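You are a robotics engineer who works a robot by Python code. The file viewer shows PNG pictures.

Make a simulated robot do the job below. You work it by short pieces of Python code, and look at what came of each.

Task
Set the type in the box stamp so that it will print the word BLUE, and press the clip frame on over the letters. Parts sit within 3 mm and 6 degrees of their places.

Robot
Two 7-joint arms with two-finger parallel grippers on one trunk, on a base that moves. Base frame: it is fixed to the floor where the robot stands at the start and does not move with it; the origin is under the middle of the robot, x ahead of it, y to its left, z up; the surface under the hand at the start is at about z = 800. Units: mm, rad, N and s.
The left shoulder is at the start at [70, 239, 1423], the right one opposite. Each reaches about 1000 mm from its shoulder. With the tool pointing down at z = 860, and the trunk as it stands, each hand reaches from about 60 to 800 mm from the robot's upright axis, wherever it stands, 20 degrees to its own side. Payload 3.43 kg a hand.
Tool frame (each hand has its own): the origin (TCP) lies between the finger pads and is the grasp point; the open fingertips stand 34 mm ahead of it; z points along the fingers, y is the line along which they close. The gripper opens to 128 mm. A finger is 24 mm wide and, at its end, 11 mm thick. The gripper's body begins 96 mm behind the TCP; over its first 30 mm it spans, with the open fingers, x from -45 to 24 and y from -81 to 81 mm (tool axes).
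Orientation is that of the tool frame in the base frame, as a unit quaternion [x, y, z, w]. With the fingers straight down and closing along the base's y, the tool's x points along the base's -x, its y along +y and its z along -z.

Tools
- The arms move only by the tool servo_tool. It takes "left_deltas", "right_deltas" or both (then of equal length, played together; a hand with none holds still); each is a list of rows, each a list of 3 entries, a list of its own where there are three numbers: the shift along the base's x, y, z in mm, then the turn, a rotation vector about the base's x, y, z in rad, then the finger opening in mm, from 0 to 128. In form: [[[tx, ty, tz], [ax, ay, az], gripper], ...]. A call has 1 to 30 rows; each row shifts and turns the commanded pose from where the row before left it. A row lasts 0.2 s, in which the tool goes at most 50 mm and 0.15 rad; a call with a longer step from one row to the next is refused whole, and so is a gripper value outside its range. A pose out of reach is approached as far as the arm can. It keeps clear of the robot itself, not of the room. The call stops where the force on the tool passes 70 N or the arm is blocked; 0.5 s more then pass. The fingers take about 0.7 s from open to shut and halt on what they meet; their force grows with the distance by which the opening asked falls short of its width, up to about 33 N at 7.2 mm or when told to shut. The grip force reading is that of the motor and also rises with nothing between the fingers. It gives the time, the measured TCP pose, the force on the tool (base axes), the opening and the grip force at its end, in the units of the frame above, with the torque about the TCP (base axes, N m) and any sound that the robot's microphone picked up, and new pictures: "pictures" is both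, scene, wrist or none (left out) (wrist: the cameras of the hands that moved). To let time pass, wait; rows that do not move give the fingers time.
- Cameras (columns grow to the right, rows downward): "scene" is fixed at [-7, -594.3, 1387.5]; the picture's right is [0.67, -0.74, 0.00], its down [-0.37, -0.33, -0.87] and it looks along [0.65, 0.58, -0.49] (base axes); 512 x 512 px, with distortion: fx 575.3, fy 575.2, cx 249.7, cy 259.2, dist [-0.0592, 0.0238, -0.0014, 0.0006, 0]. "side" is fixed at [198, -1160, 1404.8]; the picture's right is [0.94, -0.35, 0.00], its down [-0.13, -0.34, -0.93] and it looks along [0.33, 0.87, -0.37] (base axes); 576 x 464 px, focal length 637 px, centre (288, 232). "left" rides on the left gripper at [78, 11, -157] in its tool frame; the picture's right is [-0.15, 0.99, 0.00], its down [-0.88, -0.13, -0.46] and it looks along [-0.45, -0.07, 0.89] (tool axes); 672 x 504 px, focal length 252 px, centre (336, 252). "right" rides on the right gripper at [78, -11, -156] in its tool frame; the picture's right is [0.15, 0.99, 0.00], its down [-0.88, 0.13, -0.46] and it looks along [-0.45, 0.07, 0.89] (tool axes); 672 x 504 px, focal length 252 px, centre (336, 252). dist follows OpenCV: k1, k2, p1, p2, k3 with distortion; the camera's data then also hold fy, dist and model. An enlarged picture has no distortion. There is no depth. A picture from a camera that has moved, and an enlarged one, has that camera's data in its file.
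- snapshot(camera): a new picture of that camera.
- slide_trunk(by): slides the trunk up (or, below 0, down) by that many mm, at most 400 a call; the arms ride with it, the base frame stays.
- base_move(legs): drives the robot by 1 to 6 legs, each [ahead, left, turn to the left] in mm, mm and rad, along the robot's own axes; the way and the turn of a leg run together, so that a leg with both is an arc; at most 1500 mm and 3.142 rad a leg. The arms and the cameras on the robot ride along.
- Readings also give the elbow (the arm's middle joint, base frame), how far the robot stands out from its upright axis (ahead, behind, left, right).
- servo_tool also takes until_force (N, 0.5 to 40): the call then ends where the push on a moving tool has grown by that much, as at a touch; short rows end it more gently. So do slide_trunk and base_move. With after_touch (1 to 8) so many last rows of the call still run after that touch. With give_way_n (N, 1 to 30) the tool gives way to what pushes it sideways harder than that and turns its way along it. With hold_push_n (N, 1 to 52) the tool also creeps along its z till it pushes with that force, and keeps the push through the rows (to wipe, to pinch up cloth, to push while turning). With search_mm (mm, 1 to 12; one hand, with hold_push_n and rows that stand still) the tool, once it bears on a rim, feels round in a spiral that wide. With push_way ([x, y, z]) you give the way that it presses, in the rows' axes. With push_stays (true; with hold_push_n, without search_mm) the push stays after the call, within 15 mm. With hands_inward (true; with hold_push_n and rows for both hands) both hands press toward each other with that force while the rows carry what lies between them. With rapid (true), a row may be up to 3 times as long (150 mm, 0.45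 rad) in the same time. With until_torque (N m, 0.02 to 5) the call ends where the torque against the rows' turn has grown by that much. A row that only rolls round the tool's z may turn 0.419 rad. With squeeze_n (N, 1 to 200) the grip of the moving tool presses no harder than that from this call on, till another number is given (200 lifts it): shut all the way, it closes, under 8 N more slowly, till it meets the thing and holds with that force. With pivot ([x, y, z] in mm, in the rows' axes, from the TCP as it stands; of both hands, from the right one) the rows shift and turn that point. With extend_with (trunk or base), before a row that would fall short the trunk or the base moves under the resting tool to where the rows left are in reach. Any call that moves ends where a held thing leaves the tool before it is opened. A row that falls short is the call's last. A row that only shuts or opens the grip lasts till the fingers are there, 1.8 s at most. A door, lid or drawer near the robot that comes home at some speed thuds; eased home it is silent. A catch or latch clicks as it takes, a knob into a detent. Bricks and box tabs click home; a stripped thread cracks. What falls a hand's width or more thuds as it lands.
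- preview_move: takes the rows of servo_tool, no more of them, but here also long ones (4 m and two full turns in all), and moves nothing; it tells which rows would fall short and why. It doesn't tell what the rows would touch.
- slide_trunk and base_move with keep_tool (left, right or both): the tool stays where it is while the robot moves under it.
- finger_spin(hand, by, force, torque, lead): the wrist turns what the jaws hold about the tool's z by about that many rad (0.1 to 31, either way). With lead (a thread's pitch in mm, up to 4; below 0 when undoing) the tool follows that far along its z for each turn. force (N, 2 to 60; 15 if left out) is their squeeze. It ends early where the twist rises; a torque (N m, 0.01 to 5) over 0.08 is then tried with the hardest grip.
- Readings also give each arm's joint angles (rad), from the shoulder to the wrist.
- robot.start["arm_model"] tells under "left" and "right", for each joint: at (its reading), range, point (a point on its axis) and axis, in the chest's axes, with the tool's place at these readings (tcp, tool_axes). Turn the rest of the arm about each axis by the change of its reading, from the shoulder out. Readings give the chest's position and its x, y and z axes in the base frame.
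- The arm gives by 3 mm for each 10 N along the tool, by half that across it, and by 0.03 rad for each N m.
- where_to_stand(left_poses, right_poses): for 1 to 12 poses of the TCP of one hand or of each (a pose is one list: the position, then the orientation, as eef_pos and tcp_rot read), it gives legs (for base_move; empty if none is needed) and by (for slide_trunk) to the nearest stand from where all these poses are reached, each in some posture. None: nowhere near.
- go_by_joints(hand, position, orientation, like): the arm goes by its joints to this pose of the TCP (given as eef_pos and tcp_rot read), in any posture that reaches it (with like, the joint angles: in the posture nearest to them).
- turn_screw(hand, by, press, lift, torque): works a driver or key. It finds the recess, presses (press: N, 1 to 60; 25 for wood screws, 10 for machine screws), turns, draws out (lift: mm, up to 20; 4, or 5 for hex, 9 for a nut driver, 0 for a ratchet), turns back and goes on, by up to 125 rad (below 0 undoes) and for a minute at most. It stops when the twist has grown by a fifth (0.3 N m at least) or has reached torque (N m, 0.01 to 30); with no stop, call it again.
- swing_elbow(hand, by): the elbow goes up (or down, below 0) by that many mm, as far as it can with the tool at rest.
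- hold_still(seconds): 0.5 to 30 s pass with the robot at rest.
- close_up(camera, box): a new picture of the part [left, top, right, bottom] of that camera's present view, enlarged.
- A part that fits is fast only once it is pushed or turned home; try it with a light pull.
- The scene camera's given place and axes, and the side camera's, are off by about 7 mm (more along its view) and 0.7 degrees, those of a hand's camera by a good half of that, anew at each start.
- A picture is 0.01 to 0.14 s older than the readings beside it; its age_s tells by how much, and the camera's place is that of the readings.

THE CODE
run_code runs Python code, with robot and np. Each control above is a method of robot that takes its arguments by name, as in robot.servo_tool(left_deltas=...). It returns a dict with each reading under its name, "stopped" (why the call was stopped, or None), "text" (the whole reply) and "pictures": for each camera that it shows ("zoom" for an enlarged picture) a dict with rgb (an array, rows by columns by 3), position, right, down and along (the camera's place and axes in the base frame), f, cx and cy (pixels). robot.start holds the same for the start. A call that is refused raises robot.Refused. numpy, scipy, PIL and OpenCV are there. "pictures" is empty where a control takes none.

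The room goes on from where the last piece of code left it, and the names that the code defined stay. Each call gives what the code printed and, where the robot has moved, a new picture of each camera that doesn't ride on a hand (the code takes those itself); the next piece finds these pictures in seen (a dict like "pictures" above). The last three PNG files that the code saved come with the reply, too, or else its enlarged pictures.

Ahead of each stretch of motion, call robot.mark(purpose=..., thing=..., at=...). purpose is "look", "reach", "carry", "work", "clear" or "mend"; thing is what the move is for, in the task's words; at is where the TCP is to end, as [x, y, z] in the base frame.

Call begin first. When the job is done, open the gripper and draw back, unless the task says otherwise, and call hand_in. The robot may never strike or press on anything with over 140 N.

Request:
begin()

```text
The code runs in /workdir/runs/start0.
time: 0.0
left_eef_pos: [357.7, 55.7, 1135.6]
left_tcp_rot: [0.0, 1.0, 0.0, 0.0]
left_force: [0.0, 0.5, -0.1]
left_moment: [0.01, 0.01, -0.02]
left_width: 128.1
left_gripper_force: 0.1
left_joint angles: [2.313, -0.126, -2.536, 2.424, 1.415, -0.363, 2.25]
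left_elbow: [400.3, 167.4, 1690.7]
right_eef_pos: [420.1, -311.2, 1150.1]
right_tcp_rot: [0.0, 1.0, 0.001, -0.002]
right_force: [0.5, 0.4, 0.1]
right_moment: [0.0, -0.02, -0.02]
right_width: 127.9
right_gripper_force: 0.0
right_joint angles: [1.11, 1.114, -1.136, 2.384, -1.7, 1.724, -1.925]
right_elbow: [269.2, -608.1, 1339.2]
trunk travel left (down, up): [-903.0, 37.0]
robot x, y, heading: [1.0, 2.8, -0.002]
stands out: [487.0, 299.0, 304.0, 688.0]
chest position: [4.7, -1.1, 1423.0]
chest axes: [[1.0, 0.0, -0.0033], [0.0, 1.0, 0.0017], [0.0033, -0.0017, 1.0]]
at 0 s; pictures: scene, side
```

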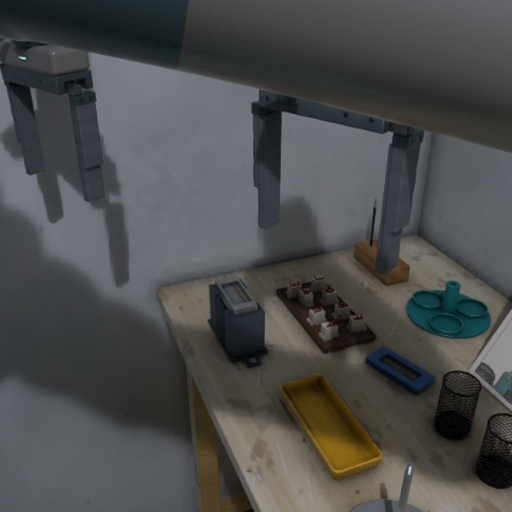

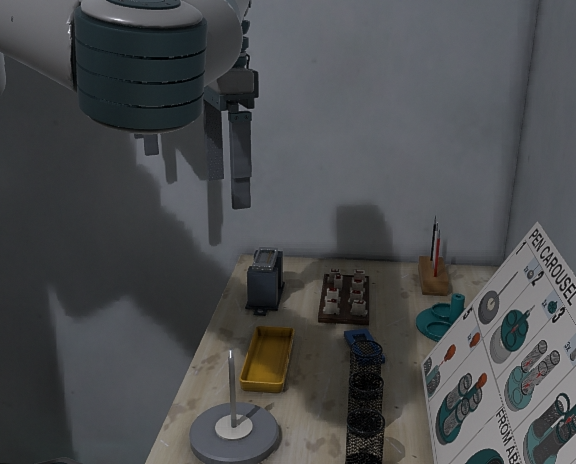

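```python
from PIL import Image
import json
print({k:(v if k not in('pictures','arm_model','text') else '') for k,v in robot.start.items()})
def save(p,name,scale=1):
    im=Image.fromarray(p['rgb'])
    if scale!=1: im=im.resize((int(im.width*scale),int(im.height*scale)),Image.LANCZOS)
    im.save(name)
def info(p): return {k:(np.round(v,4).tolist() if not isinstance(v,(str,type(None))) else v) for k,v in p.items() if k!='rgb'}
z1=robot.close_up(camera='scene',box=[190,250,450,420])
print(z1['pictures'].keys())
z1=z1['pictures']['zoom'];print(info(z1),z1['rgb'].shape)
L0=robot.snapshot(camera='left')['pictures']['left'];R0=robot.snapshot(camera='right')['pictures']['right']
print(info(L0));print(info(R0))
save(z1,'z1.png');save(L0,'L0.png',1.5);save(R0,'R0.png',1.5)
```

```text
{'stopped': None, 'text': '', 'time': 0.0, 'left_eef_pos': [357.7, 55.7, 1135.6], 'left_tcp_rot': [0.0, 1.0, 0.0, 0.0], 'left_force': [0.0, 0.5, -0.1], 'left_moment': [0.01, 0.01, -0.02], 'left_width': 128.1, 'left_gripper_force': 0.1, 'left_joint angles': [2.313, -0.126, -2.536, 2.424, 1.415, -0.363, 2.25], 'left_elbow': [400.3, 167.4, 1690.7], 'right_eef_pos': [420.1, -311.2, 1150.1], 'right_tcp_rot': [0.0, 1.0, 0.001, -0.002], 'right_force': [0.5, 0.4, 0.1], 'right_moment': [0.0, -0.02, -0.02], 'right_width': 127.9, 'right_gripper_force': 0.0, 'right_joint angles': [1.11, 1.114, -1.136, 2.384, -1.7, 1.724, -1.925], 'right_elbow': [269.2, -608.1, 1339.2], 'trunk travel left (down, up)': [-903.0, 37.0], 'robot x, y, heading': [1.0, 2.8, -0.002], 'stands out': [487.0, 299.0, 304.0, 688.0], 'chest position': [4.7, -1.1, 1423.0], 'chest axes': [[1.0, 0.0, -0.0033], [0.0, 1.0, 0.0017], [0.0033, -0.0017, 1.0]], 'pictures': '', 'arm_model': ''}
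dict_keys(['zoom'])
{'position': [-7.0, -594.3, 1387.5], 'right': [0.6702, -0.7422, 0.0], 'down': [-0.3654, -0.33, -0.8704], 'along': [0.646, 0.5834, -0.4924], 'f': 1121.6, 'cx': 117.1, 'cy': 106.1, 'age_s': 0.022} (512, 512, 3)
{'position': [280.4, 65.2, 1292.3], 'right': [0.147, 0.9891, 0.0011], 'down': [0.8811, -0.1314, 0.4542], 'along': [0.4495, -0.0658, -0.8908], 'f': 252.0, 'cx': 336.0, 'cy': 252.0, 'age_s': 0.046}
{'position': [341.8, -323.8, 1306.9], 'right': [-0.146, 0.9893, -0.0005], 'down': [0.8808, 0.1301, 0.4553], 'along': [0.4505, 0.066, -0.8903], 'f': 252.0, 'cx': 336.0, 'cy': 252.0, 'age_s': 0.017}
at 0 s; pictures: z1.png, L0.png, R0.png
```

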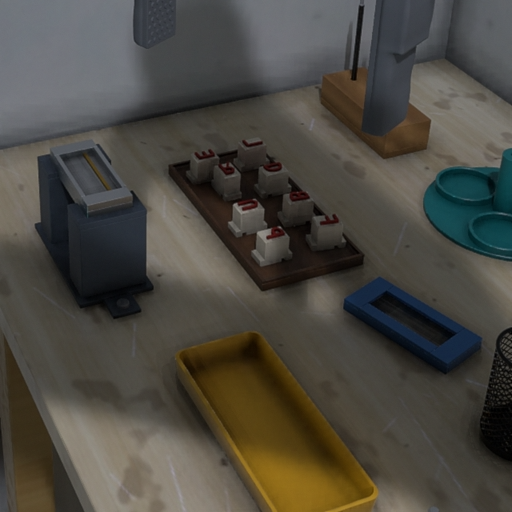

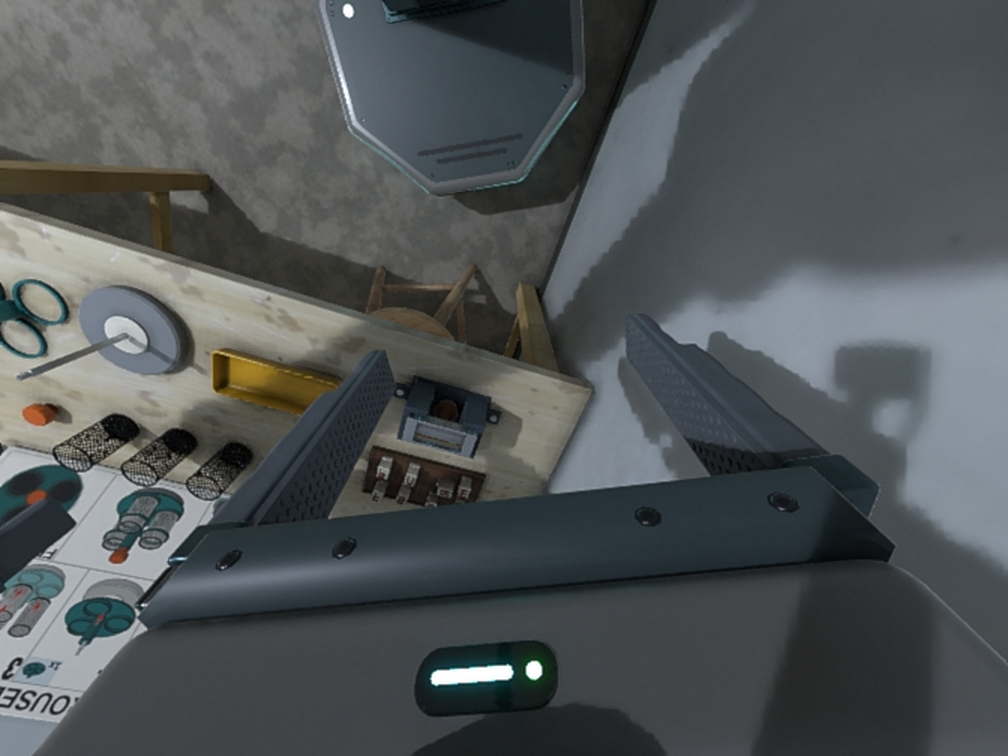

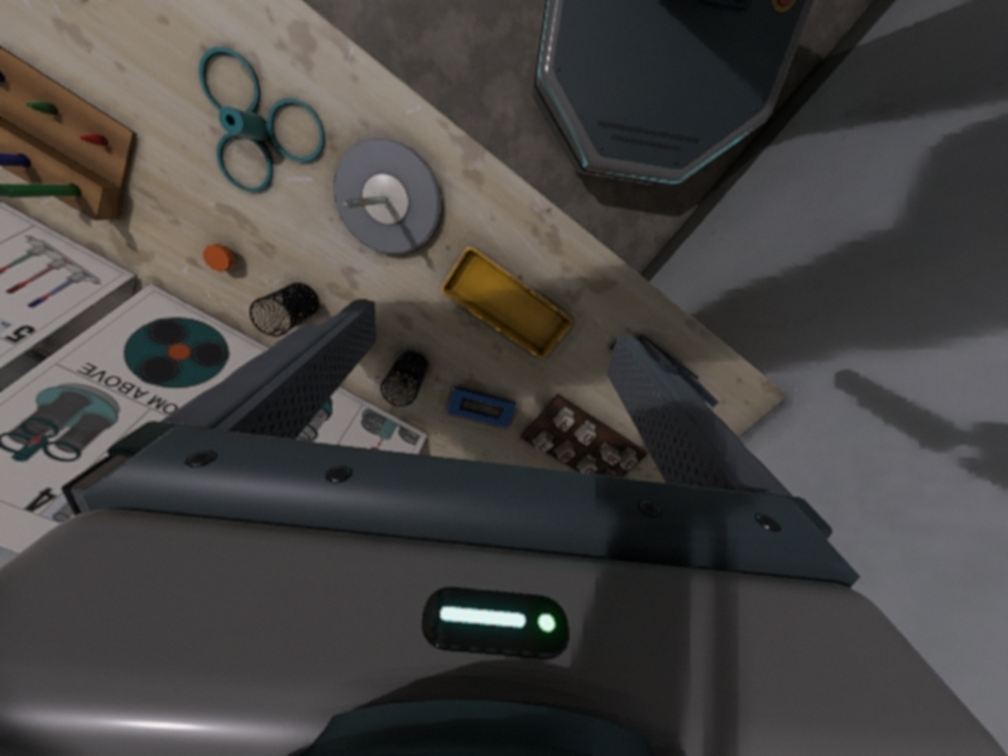

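```python
def zoom(cam,box,name=None,scale=1):
    p=robot.close_up(camera=cam,box=box)['pictures']['zoom']
    if name: save(p,name,scale)
    return p
zs_st=zoom('scene',[195,268,295,368],'a.png',2)
zs_tr=zoom('scene',[272,262,378,368],'b.png',2)
zl=zoom('left',[235,240,345,350],'c.png',2)
print(info(zl),zl['rgb'].shape)
```

```text
{'position': [280.4, 65.2, 1292.3], 'right': [0.147, 0.9891, 0.0011], 'down': [0.8811, -0.1314, 0.4542], 'along': [0.4495, -0.0658, -0.8908], 'f': 1154.5, 'cx': 546.8, 'cy': 55.0, 'age_s': 0.046} (504, 672, 3)
at 0 s; pictures: a.png, b.png, c.png
```

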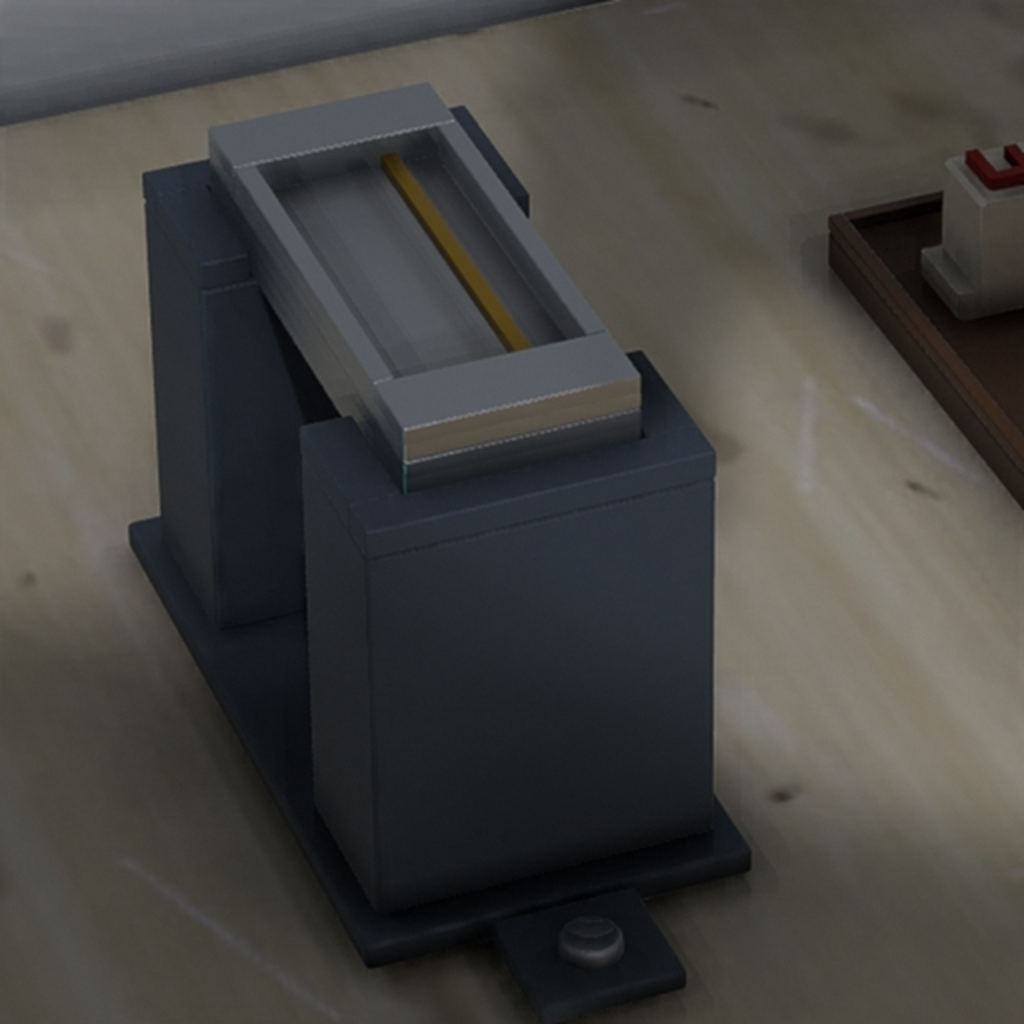

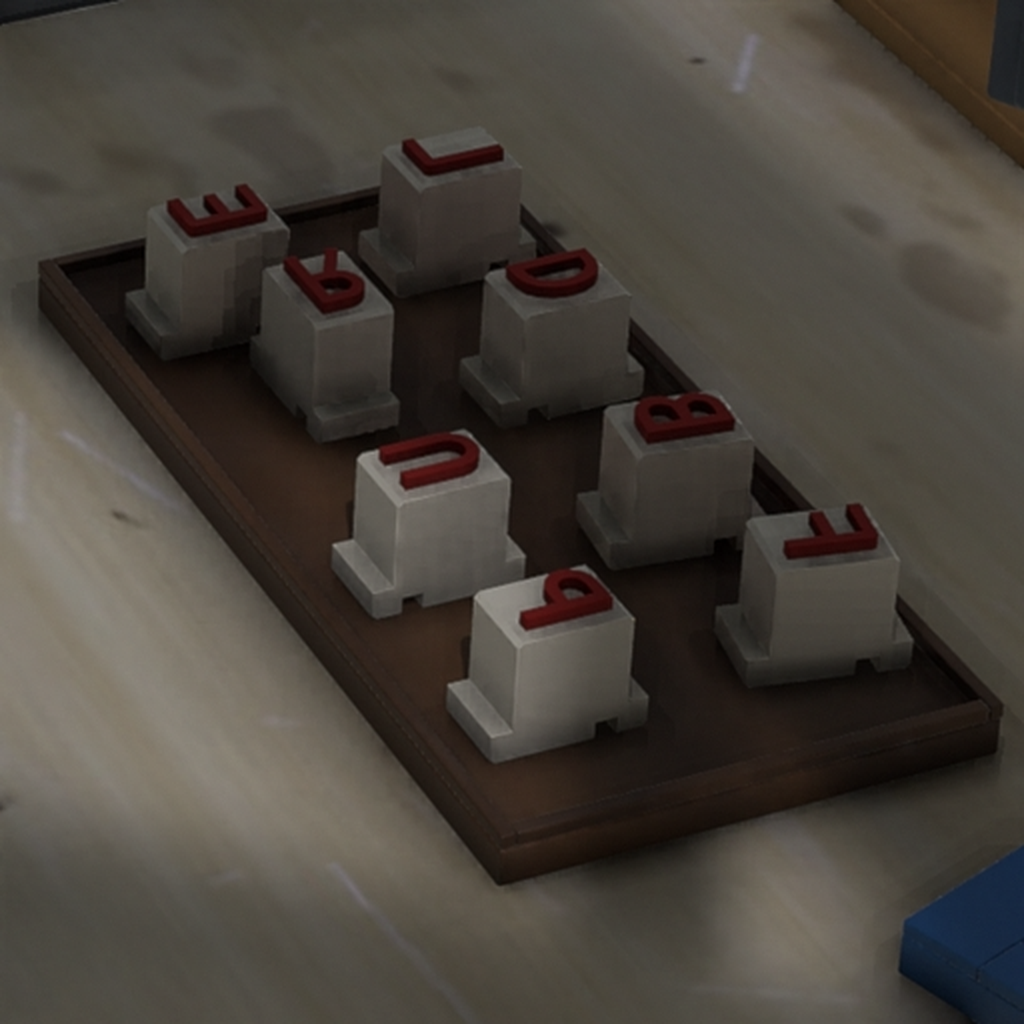

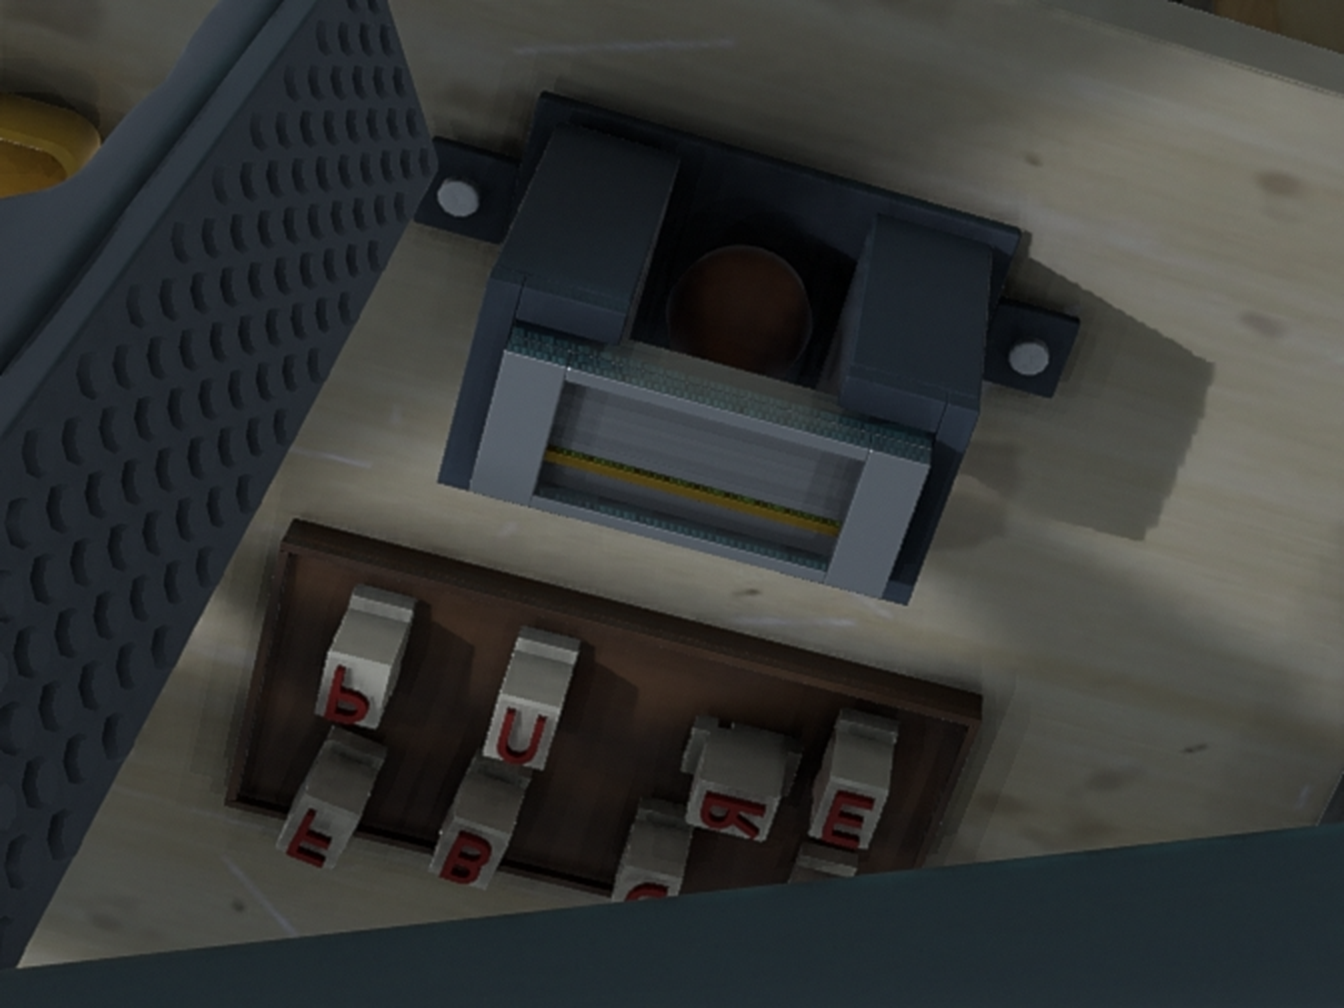

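```python
zs_fr=zoom('scene',[355,325,445,415],'a.png',2)
zd=zoom('side',[235,230,385,350],'b.png',2)
zr=zoom('right',[290,235,440,345],'c.png',2)
```

```text
at 0 s; pictures: a.png, b.png, c.png
```

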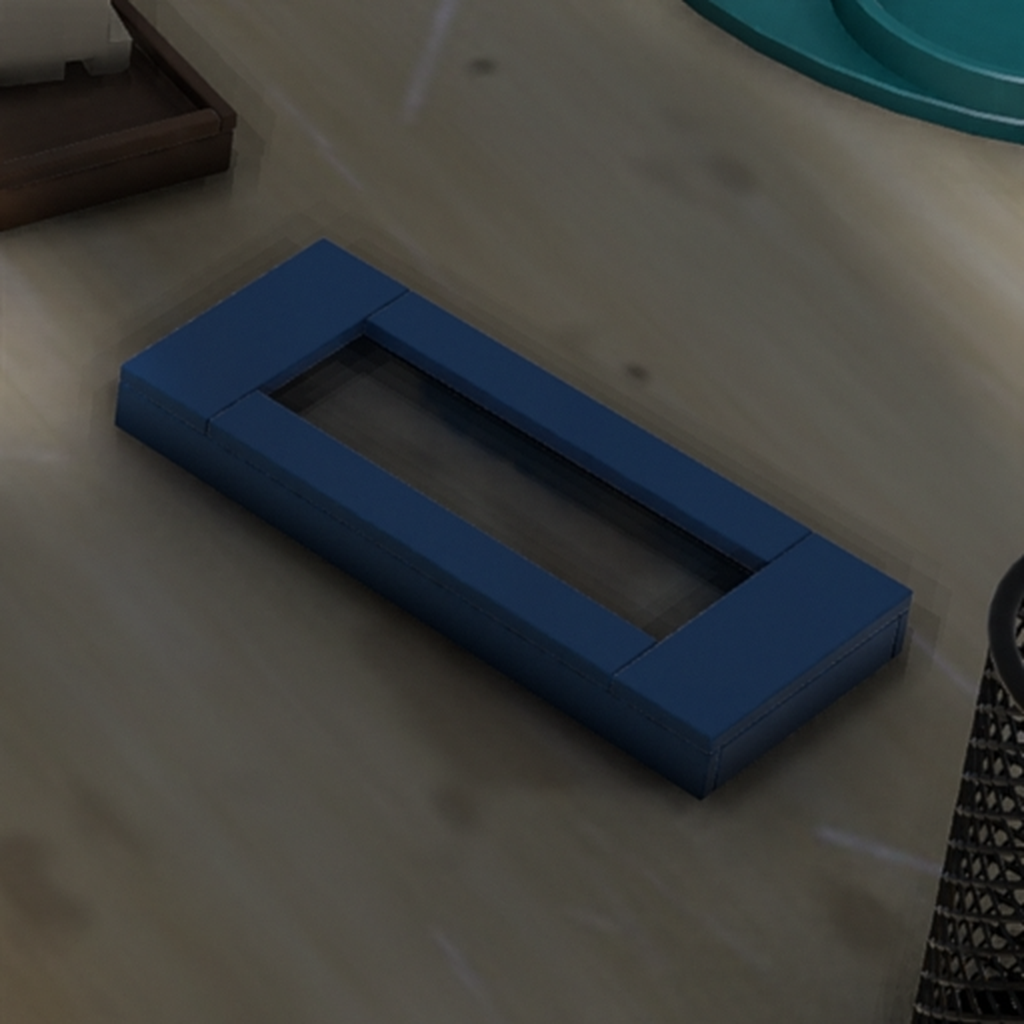

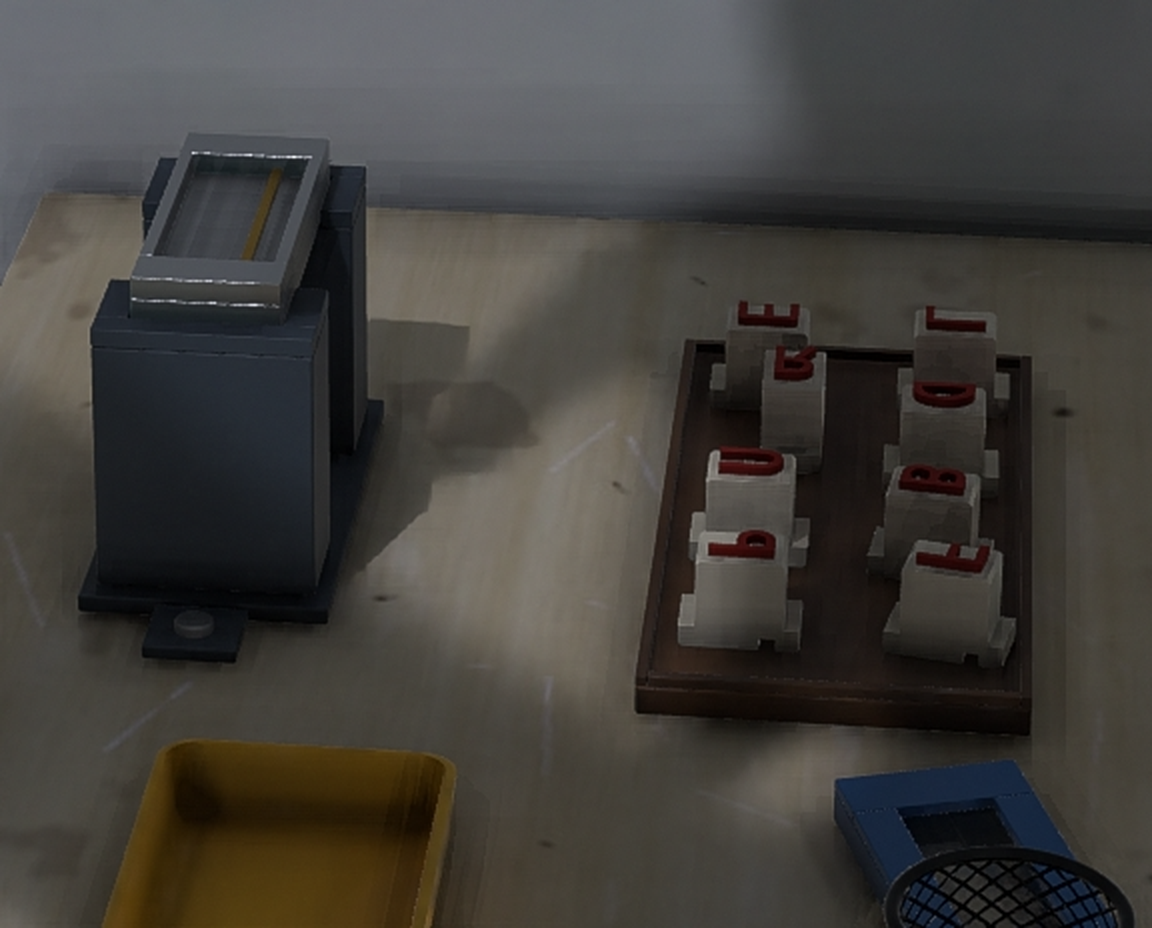

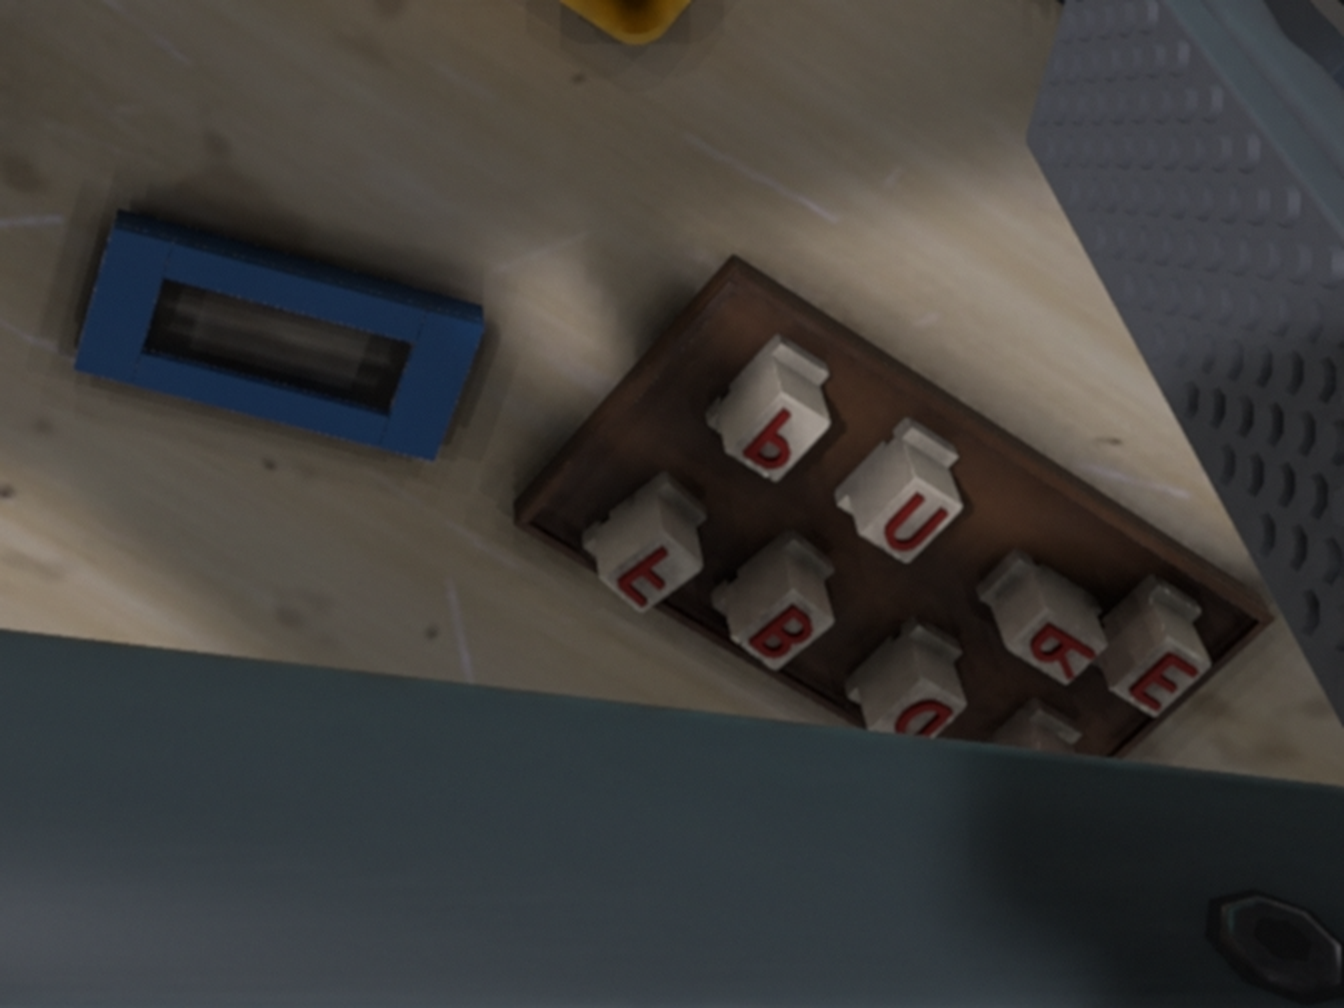

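```python
from scipy.spatial.transform import Rotation as Rot
from scipy.optimize import least_squares
import cv2
def ray(p,u,v,s=1):
    u=(u+0.5)/s-0.5;v=(v+0.5)/s-0.5
    d=np.array(p['along'])+np.array(p['right'])*(u-p['cx'])/p['f']+np.array(p['down'])*(v-p['cy'])/p['f']
    return np.array(p['position'],float),d/np.linalg.norm(d)
def proj(p,X,s=1):
    d=np.asarray(X,float)-np.array(p['position'])
    z=d@np.array(p['along'])
    u=p['cx']+p['f']*(d@np.array(p['right']))/z; v=p['cy']+p['f']*(d@np.array(p['down']))/z
    return np.stack([(u+.5)*s-.5,(v+.5)*s-.5],-1)
def onz(p,u,v,z,s=1):
    o,d=ray(p,u,v,s);return o+d*(z-o[2])/d[2]
def tri(obs):
    A=np.zeros((3,3));b=np.zeros(3)
    rs=[ray(*o) for o in obs]
    for o,d in rs:
        M=np.eye(3)-np.outer(d,d);A+=M;b+=M@o
    X=np.linalg.solve(A,b)
    return X,[round(float(np.linalg.norm(np.cross(X-o,d))),1) for o,d in rs]
np.set_printoptions(precision=2,suppress=True,linewidth=150)
O={
'sNL':[(zs_st,210,128),(zd,188,133),(zl,931,463)],
'sFL':[(zs_st,430,83),(zd,329,139),(zl,885,598)],
'sFR':[(zs_st,640,373),(zd,281,285),(zl,470,490)],
'sNR':[(zs_st,404,429),(zd,132,279),(zl,507,348)],
'iNL':[(zs_st,257,166),(zl,865,459)],
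'iFL':[(zs_st,436,126),(zd,312,157),(zl,826,567)],
'iFR':[(zs_st,587,335),(zd,277,260),(zl,535,494)],
'iNR':[(zs_st,394,379),(zd,152,256),(zl,567,381)],
'tNL':[(zs_tr,39,263),(zd,686,340),(zl,981,720),(zr,1273,618)],
'tNR':[(zs_tr,501,848),(zd,636,685),(zl,281,543),(zr,731,265)],
'tFR':[(zs_tr,1001,710),(zd,1031,703),(zl,225,803),(zr,515,521)],
'U':[(zs_tr,428,459),(zd,751,461),(zl,520,737),(zr,915,525)],
'B':[(zs_tr,684,413),(zd,933,476),(zl,466,860),(zr,781,635)],
'E':[(zs_tr,217,207),(zd,769,311),(zl,848,820),(zr,1162,683)],
'L':[(zs_tr,452,149),(zd,956,316)],
'fNL':[(zs_fr,121,371),(zd,835,779),(zr,484,322)],
'fFL':[(zs_fr,324,238),(zd,1015,761),(zr,435,460)],
'fFR':[(zs_fr,912,592),(zr,76,369)],
'fNR':[(zs_fr,711,742),(zr,116,227)],
}
P={}
for k,v in O.items():
    P[k],e=tri([(a,b,c,2) for a,b,c in v]);print(k,P[k],e)
for a,b in [('sNL','sNR'),('sFL','sFR'),('sNL','sFL'),('sNR','sFR'),('iNL','iNR'),('iFL','iFR'),('iNL','iFL'),('iNR','iFR'),('tNL','tNR'),('tNR','tFR'),('fNL','fNR'),('fFL','fFR'),('fNL','fFL'),('fNR','fFR')]:
    d=P[a]-P[b];print(a,b,np.linalg.norm(d).round(1),np.degrees(np.arctan2(d[1],d[0])).round(1))
print(robot.start['arm_model'])
```

```text
sNL [561.95  -9.5  892.3 ] [6.7, 8.4, 2.3]
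sFL [596.28 -25.98 891.9 ] [6.5, 8.3, 2.4]
sFR [ 554.59 -108.03  891.88] [5.7, 7.4, 2.1]
sNR [520.85 -90.96 891.51] [6.2, 7.6, 1.9]
iNL [554.97 -23.67 890.25] [2.6, 2.6]
iFL [586.69 -36.88 892.26] [6.6, 9.1, 3.1]
iFR [557.79 -94.64 891.89] [6.3, 8.1, 2.2]
iNR [529.75 -80.56 891.86] [6.6, 7.5, 1.5]
tNL [700.1  -28.08 814.35] [5.4, 10.3, 1.3, 6.4]
tNR [ 614.14 -198.02  812.53] [4.4, 8.1, 2.4, 7.1]
tFR [ 699.62 -240.22  812.99] [3.0, 8.1, 1.9, 6.1]
U [ 668.27 -142.19  836.9 ] [4.7, 9.2, 1.4, 5.9]
B [ 707.8  -168.05  837.54] [3.5, 8.9, 2.3, 6.5]
E [708.61 -63.99 837.59] [5.2, 10.1, 1.6, 6.5]
L [765.49 -72.98 833.  ] [6.0, 6.0]
fNL [ 636.09 -261.19  817.64] [4.4, 8.2, 4.7]
fFL [ 680.43 -266.97  816.95] [3.8, 7.7, 5.0]
fFR [ 658.16 -363.69  820.42] [0.1, 0.1]
fNR [ 616.44 -357.18  818.8 ] [0.3, 0.3]
sNL sNR 91.2 63.2
sFL sFR 92.0 63.1
sNL sFL 38.1 154.4
sNR sFR 37.8 153.2
iNL iNR 62.2 66.1
iFL iFR 64.6 63.4
iNL iFL 34.4 157.4
iNR iFR 31.4 153.3
tNL tNR 190.4 63.2
tNR tFR 95.3 153.7
fNL fNR 98.0 78.4
fFL fFR 99.3 77.0
fNL fFL 44.7 172.6
fNR fFR 42.3 171.1
{'left': {'at': [2.31204, -0.12549, -2.53596, 2.42374, 1.41529, -0.36268, 2.24973], 'range': [[-1.15192, 2.96706], [-0.40143, 2.56563], [-2.56563, 2.56563], [0.03491, 2.51327], [-2.86234, 2.86234], [-2.00713, 2.00713], [-3.00197, 3.00197]], 'point': [[65.3, 165.7, 0.3], [65.3, 241.9, 0.2], [159.1, 225.9, 86.6], [394.4, 170.3, 267.0], [399.0, 123.7, 164.6], [349.2, 59.9, -49.5], [349.5, 59.7, -104.5]], 'axis': [[0.0, -1.0, 0.0017], [-0.6776, 0.0013, 0.7354], [-0.7296, 0.1241, -0.6725], [0.4614, 0.8151, -0.3503], [0.2176, 0.2788, 0.9354], [-0.7782, 0.628, -0.0061], [-0.0055, 0.0029, 1.0]], 'slides': [False, False, False, False, False, False, False], 'tcp': [350.5, 59.2, -285.5], 'tool_axes': [[-1.0, 0.0001, -0.0055], [0.0001, 1.0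, -0.0029], [0.0055, -0.0029, -1.0]]}, 'right': {'at': [1.1102, 1.11369, -1.13691, 2.3836, -1.69925, 1.72386, -1.92475], 'range': [[-1.15192, 2.96706], [-0.40143, 2.56563], [-2.56563, 2.56563], [0.03491, 2.51327], [-2.86234, 2.86234], [-2.00713, 2.00713], [-3.00197, 3.00197]], 'point': [[65.3, -160.8, 0.9], [65.3, -237.0, 1.0], [116.2, -352.4, -23.9], [264.9, -608.5, -81.3], [332.3, -519.3, -68.8], [410.7, -307.0, -34.0], [411.0, -307.2, -89.0]], 'axis': [[0.0, -1.0, 0.0017], [-0.4416, -0.0015, -0.8972], [0.3959, -0.8977, -0.1933], [0.0622, -0.1838, 0.981], [0.3422, 0.9272, 0.152], [-0.9378, 0.3471, -0.006], [0.0055, -0.0025, -1.0]], 'slides': [False, False, False, False, False, False, False], 'tcp': [412.0, -307.6, -270.0], 'tool_axes': [[-1.0, 0.0006, -0.0055], [0.0006, 1.0, -0.0025], [0.0055, -0.0025, -1.0]]}}
at 0 s; pictures: none, as the robot has not moved
```

```python
th=np.radians(-26.8)
U=np.array([np.cos(th),np.sin(th),0]);V=np.array([-np.sin(th),np.cos(th),0]);Z=np.array([0,0,1.])
def uv(X): X=np.asarray(X);return np.array([X@U,X@V,X[2]])
def xyz(u,v,z): return u*U+v*V+z*Z
for k in P: print(k,uv(P[k]))
zw=zoom('scene',[130,180,460,400],'a.png',2)
zw2=zoom('left',[300,150,480,340],'b.png',2)
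zw3=zoom('side',[200,180,560,400],'c.png',2)
print(uv(onz(L0,594,388,800,1.5)),uv(onz(L0,547,490,800,1.5)),uv(onz(R0,786,398,800,1.5)))
Q0=Rot.from_quat([0,1,0,0])
def Ry(deg): return Rot.from_euler('z',deg,degrees=True)*Q0
def pose(p,deg): return list(map(float,p))+Ry(deg).as_quat().tolist()
for yaw in (63.2,-116.8):
    ps=[pose([558,-58,935],yaw),pose([765,-73,855],yaw),pose([708,-168,855],yaw),pose([765,-73,980],yaw),pose([648,-312,836],yaw)]
    print(robot.where_to_stand(right_poses=ps)['text'])
    print(robot.where_to_stand(left_poses=ps)['text'])
```

```text
sNL [505.87 244.89 892.3 ]
sFL [543.95 245.67 891.9 ]
sFR [543.73 153.62 891.88]
sNR [505.92 153.65 891.51]
iNL [506.03 229.1  890.25]
iFL [540.3  231.61 892.26]
iFR [540.54 167.03 891.89]
iNR [509.17 166.95 891.86]
tNL [637.56 290.59 814.35]
tNR [637.46 100.15 812.53]
tFR [732.78 101.03 812.99]
U [660.6  174.39 836.9 ]
B [707.54 169.14 837.54]
E [661.35 262.38 837.59]
L [716.17 280.01 833.  ]
fNL [685.53  53.67 817.64]
fFL [727.71  68.5  816.95]
fFR [751.45 -27.88 820.42]
fNR [711.27 -40.87 818.8 ]
[432.61 395.54 800.  ] [640.88 402.04 800.  ] [439.83 390.17 800.  ]
legs: [[150.0, 0.0, 0.0]]
by: -100.0
legs: [[150.0, -150.0, 0.0]]
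by: -200.0
legs: [[150.0, 0.0, 0.0]]
by: -100.0
legs: [[150.0, -150.0, 0.0]]
by: -200.0
at 0 s; pictures: scene, side, a.png, b.png, c.png
```

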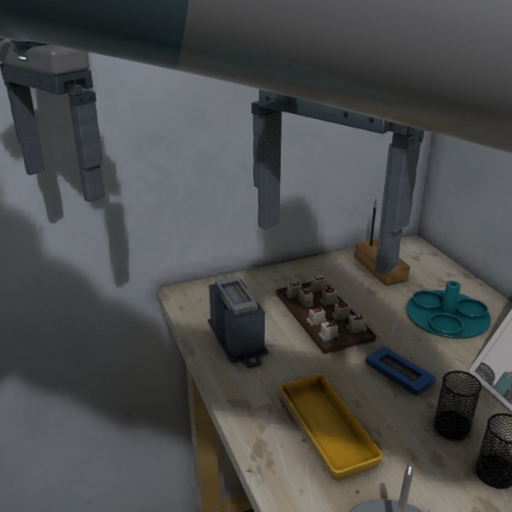

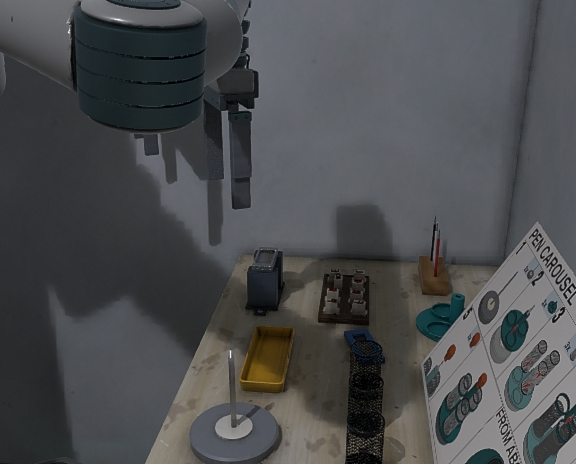

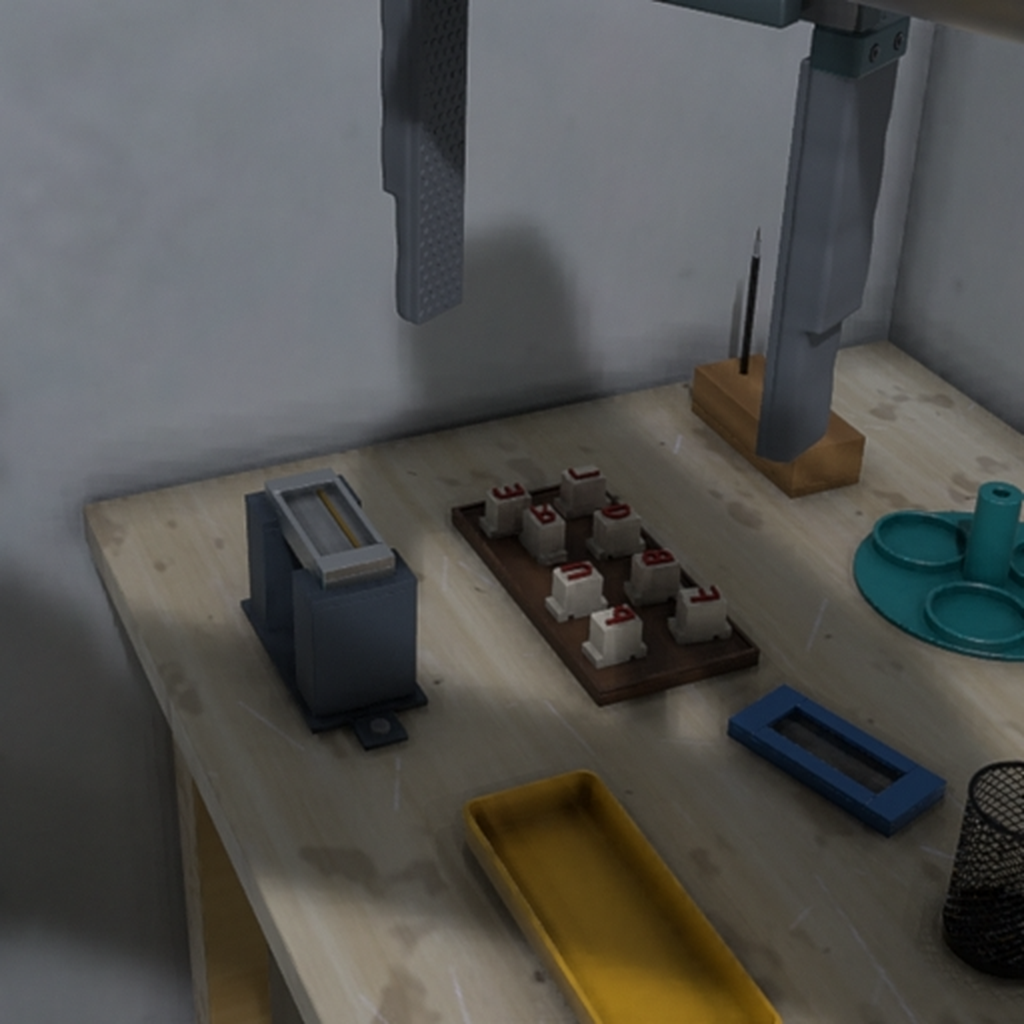

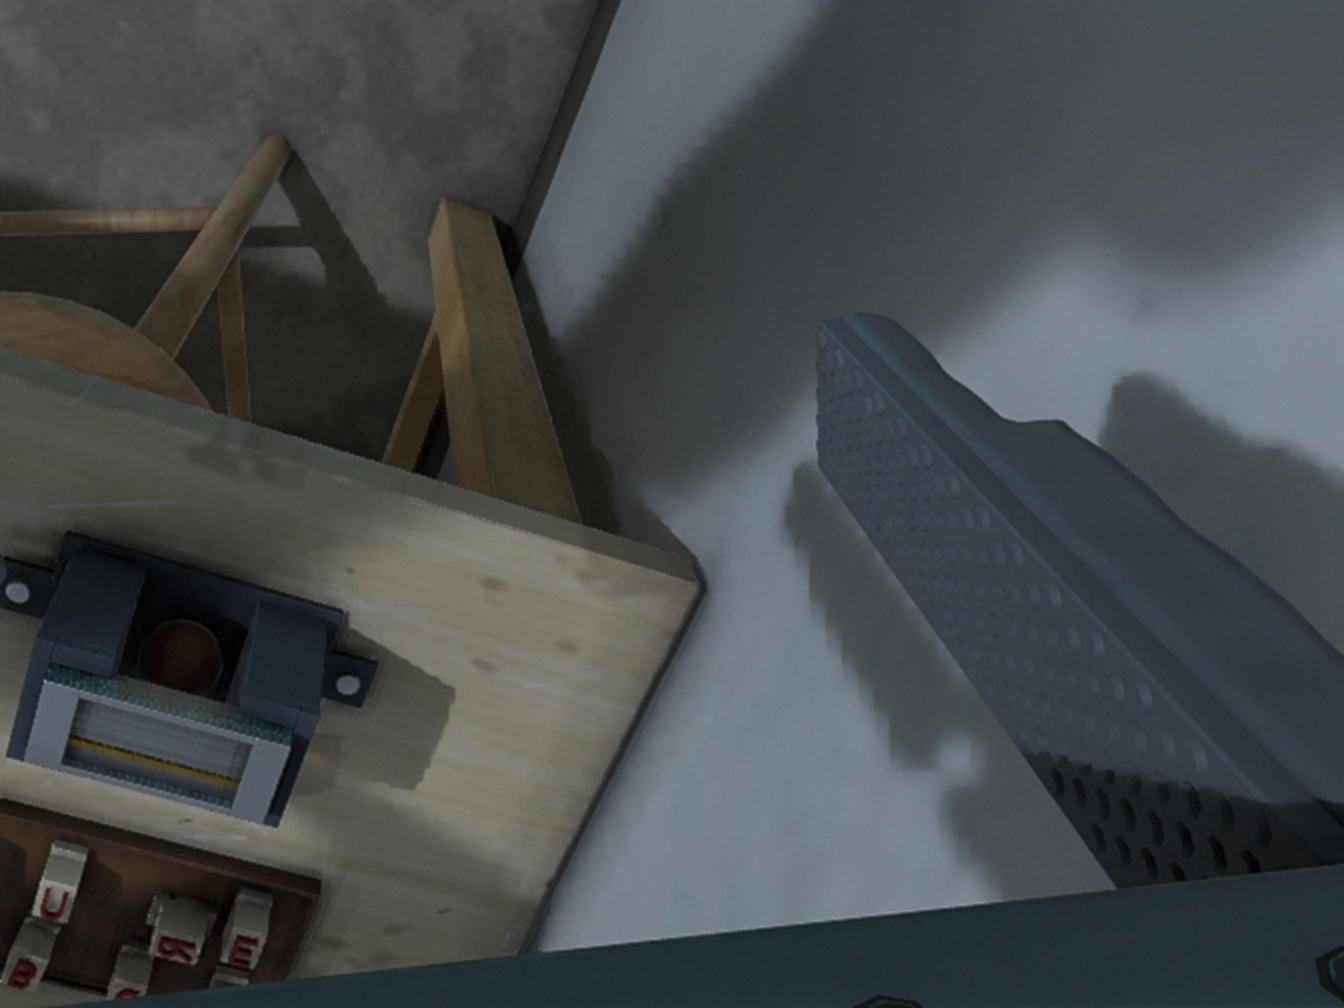

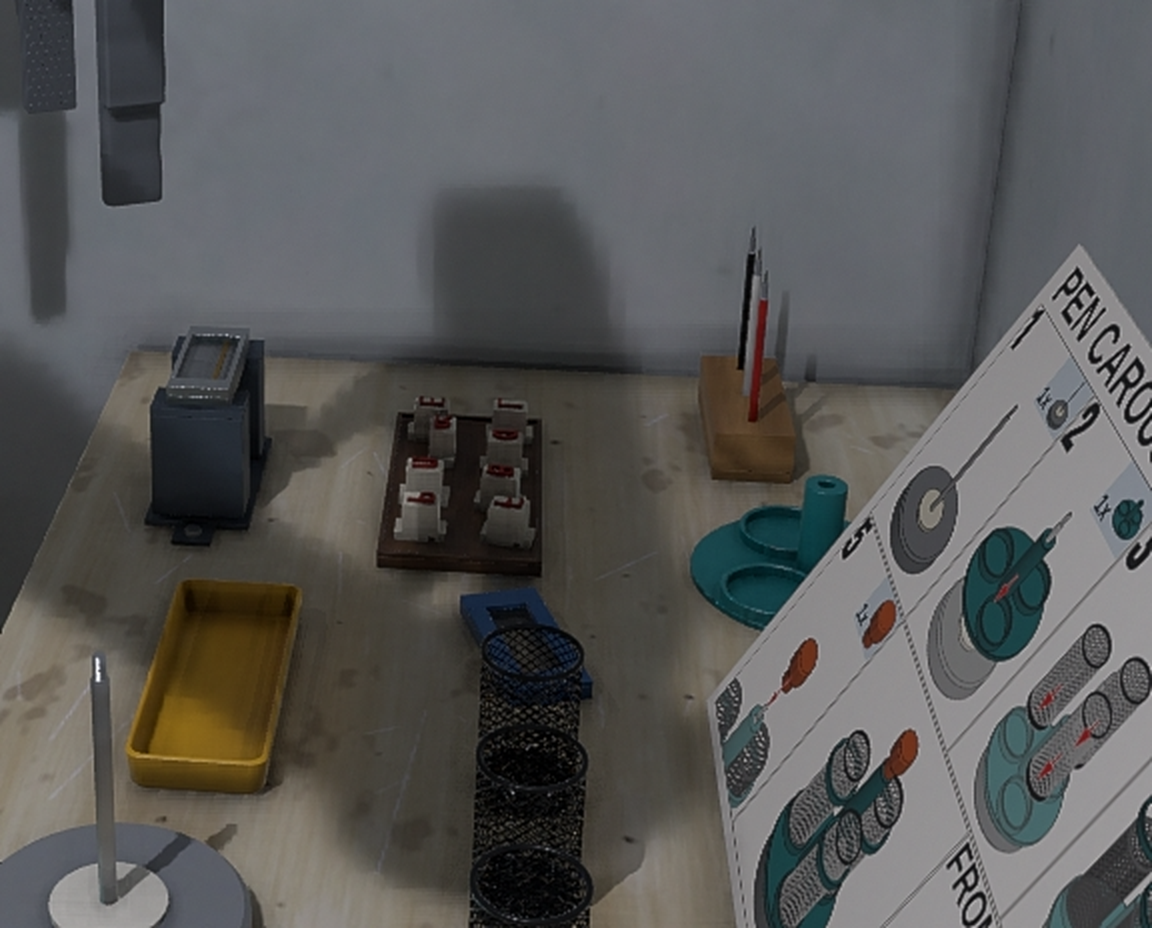

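```python
AM=robot.start['arm_model']
def fk(hand,q,chest=np.array([4.7,-1.1,1423.])):
    m=AM[hand];R=np.eye(3);t=np.zeros(3);pts=[]
    for i in range(7):
        a=np.array(m['axis'][i]);p=np.array(m['point'][i]);pts.append(R@p+t+chest)
        Ri=Rot.from_rotvec(a/np.linalg.norm(a)*(q[i]-m['at'][i])).as_matrix()
        t=R@(p-Ri@p)+t;R=R@Ri
    return R@np.array(m['tcp'])+t+chest,R@np.array(m['tool_axes']).T,pts
def ik(hand,p,Rm,q0,chest,w=3):
    rg=np.array(AM[hand]['range']).copy();rg[6]=[-7,7]
    def f(q):
        a,b,_=fk(hand,q,chest)
        return np.r_[a-p,300*Rot.from_matrix(b@Rm.T).as_rotvec(),w*(q-q0)[:6]]
    s=least_squares(f,np.clip(q0,rg[:,0]+1e-3,rg[:,1]-1e-3),bounds=(rg[:,0],rg[:,1]))
    return s.x,np.linalg.norm(s.fun[:6])
qR=np.array(robot.start['right_joint angles'])
for du,h in ((0,200),(0,260),(100,100),(100,180)):
    ch=np.array([4.7,-1.1,1423.-h])+du*U
    print('---',du,h)
    for n,p in dict(stamp=[558,-58,935],L=[765,-73,855],Lup=[765,-73,960],B=[708,-168,855],fr=[648,-312,836]).items():
        q,e=ik('right',np.array(p,float),Ry(63.2).as_matrix(),qR,ch)
        print(n,q,round(e,1),fk('right',q,ch)[2][3])
for yaw in (63.2,-116.8):
  for p in ([708,-168,950],[765,-73,855],[558,-58,935]):
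    d=(np.array(p)-np.array(robot.start['right_eef_pos']))
    print(yaw,p,robot.preview_move(right_deltas=[[d.tolist(),[0,0,np.radians(yaw)],40]])['text'])
```

```text
--- 0 200
stamp [ 1.25  0.4  -1.29  1.83 -1.82  1.79 -2.88] 0.0 [ 459.86 -375.13 1106.27]
L [ 1.28  0.13 -1.3   0.84 -1.93  1.54 -3.57] 0.2 [ 484.01 -260.44 1111.2 ]
Lup [ 1.41  0.15 -1.27  0.93 -1.86  1.69 -3.51] 0.2 [ 494.16 -273.4  1165.03]
B [ 1.21  0.43 -1.27  1.28 -1.92  1.6  -3.45] 0.1 [ 450.35 -387.15 1090.79]
fr [ 1.1   0.75 -1.22  1.52 -1.91  1.57 -3.53] 0.0 [ 372.85 -508.33 1082.99]
--- 0 260
stamp [ 1.34  0.39 -1.25  1.84 -1.71  1.85 -2.85] 0.0 [ 470.02 -372.54 1083.11]
L [ 1.35  0.15 -1.28  0.9  -1.89  1.63 -3.53] 0.2 [ 490.36 -270.36 1081.  ]
Lup [ 1.49  0.15 -1.25  0.93 -1.82  1.76 -3.51] 0.2 [ 497.6  -272.33 1139.09]
B [ 1.28  0.44 -1.25  1.32 -1.87  1.69 -3.42] 0.1 [ 457.27 -393.   1060.74]
fr [ 1.17  0.77 -1.19  1.57 -1.85  1.66 -3.51] 0.0 [ 378.26 -514.79 1049.77]
--- 100 100
stamp [ 1.08  0.33 -1.42  1.97 -2.01  1.73 -2.68] 0.0 [ 527.86 -392.64 1132.22]
L [ 1.1   0.17 -1.37  1.13 -2.03  1.48 -3.31] 0.1 [ 543.99 -324.89 1137.27]
Lup [ 1.22  0.21 -1.32  1.29 -1.94  1.63 -3.23] 0.1 [ 562.32 -343.69 1187.94]
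B [ 1.03  0.44 -1.35  1.5  -2.05  1.51 -3.23] 0.1 [ 507.13 -437.99 1124.88]
fr [ 0.91  0.77 -1.3   1.73 -2.06  1.44 -3.32] 0.0 [ 424.74 -559.42 1129.48]
--- 100 180
stamp [ 1.2   0.32 -1.35  2.04 -1.85  1.81 -2.6 ] 0.0 [ 550.48 -388.85 1101.13]
L [ 1.19  0.21 -1.34  1.26 -1.97  1.6  -3.24] 0.1 [ 558.24 -340.69 1095.22]
Lup [ 1.33  0.22 -1.29  1.34 -1.86  1.73 -3.19] 0.1 [ 573.7  -348.34 1151.14]
B [ 1.13  0.47 -1.31  1.61 -1.96  1.63 -3.17] 0.0 [ 521.12 -449.79 1082.98]
fr [ 1.01  0.81 -1.25  1.85 -1.96  1.57 -3.27] 0.0 [ 433.43 -573.09 1084.58]
63.2 [708, -168, 950] right hand would fall short: row 1 (row 1: joint 7 at its end (1 is at the shoulder); short by 83.0 mm and 0.244 rad; another posture of the arm reaches the last pose; with extend_with the robot looks for a place from which the rows are in reach)
63.2 [765, -73, 855] right hand would fall short: row 1 (row 1: joint 7 at its end (1 is at the shoulder); short by 136.0 mm and 0.279 rad; the last pose is in reach with the trunk moved by -50.0 mm; with extend_with the robot looks for a place from which the rows are in reach)
63.2 [558, -58, 935] every row is in reach
-116.8 [708, -168, 950] every row is in reach
-116.8 [765, -73, 855] right hand would fall short: row 1 (row 1: the arm is stretched; short by 21.0 mm and 0.087 rad; the last pose is in reach with the trunk moved by -50.0 mm; with extend_with the robot looks for a place from which the rows are in reach)
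-116.8 [558, -58, 935] every row is in reach
at 0 s; pictures: scene, side
```

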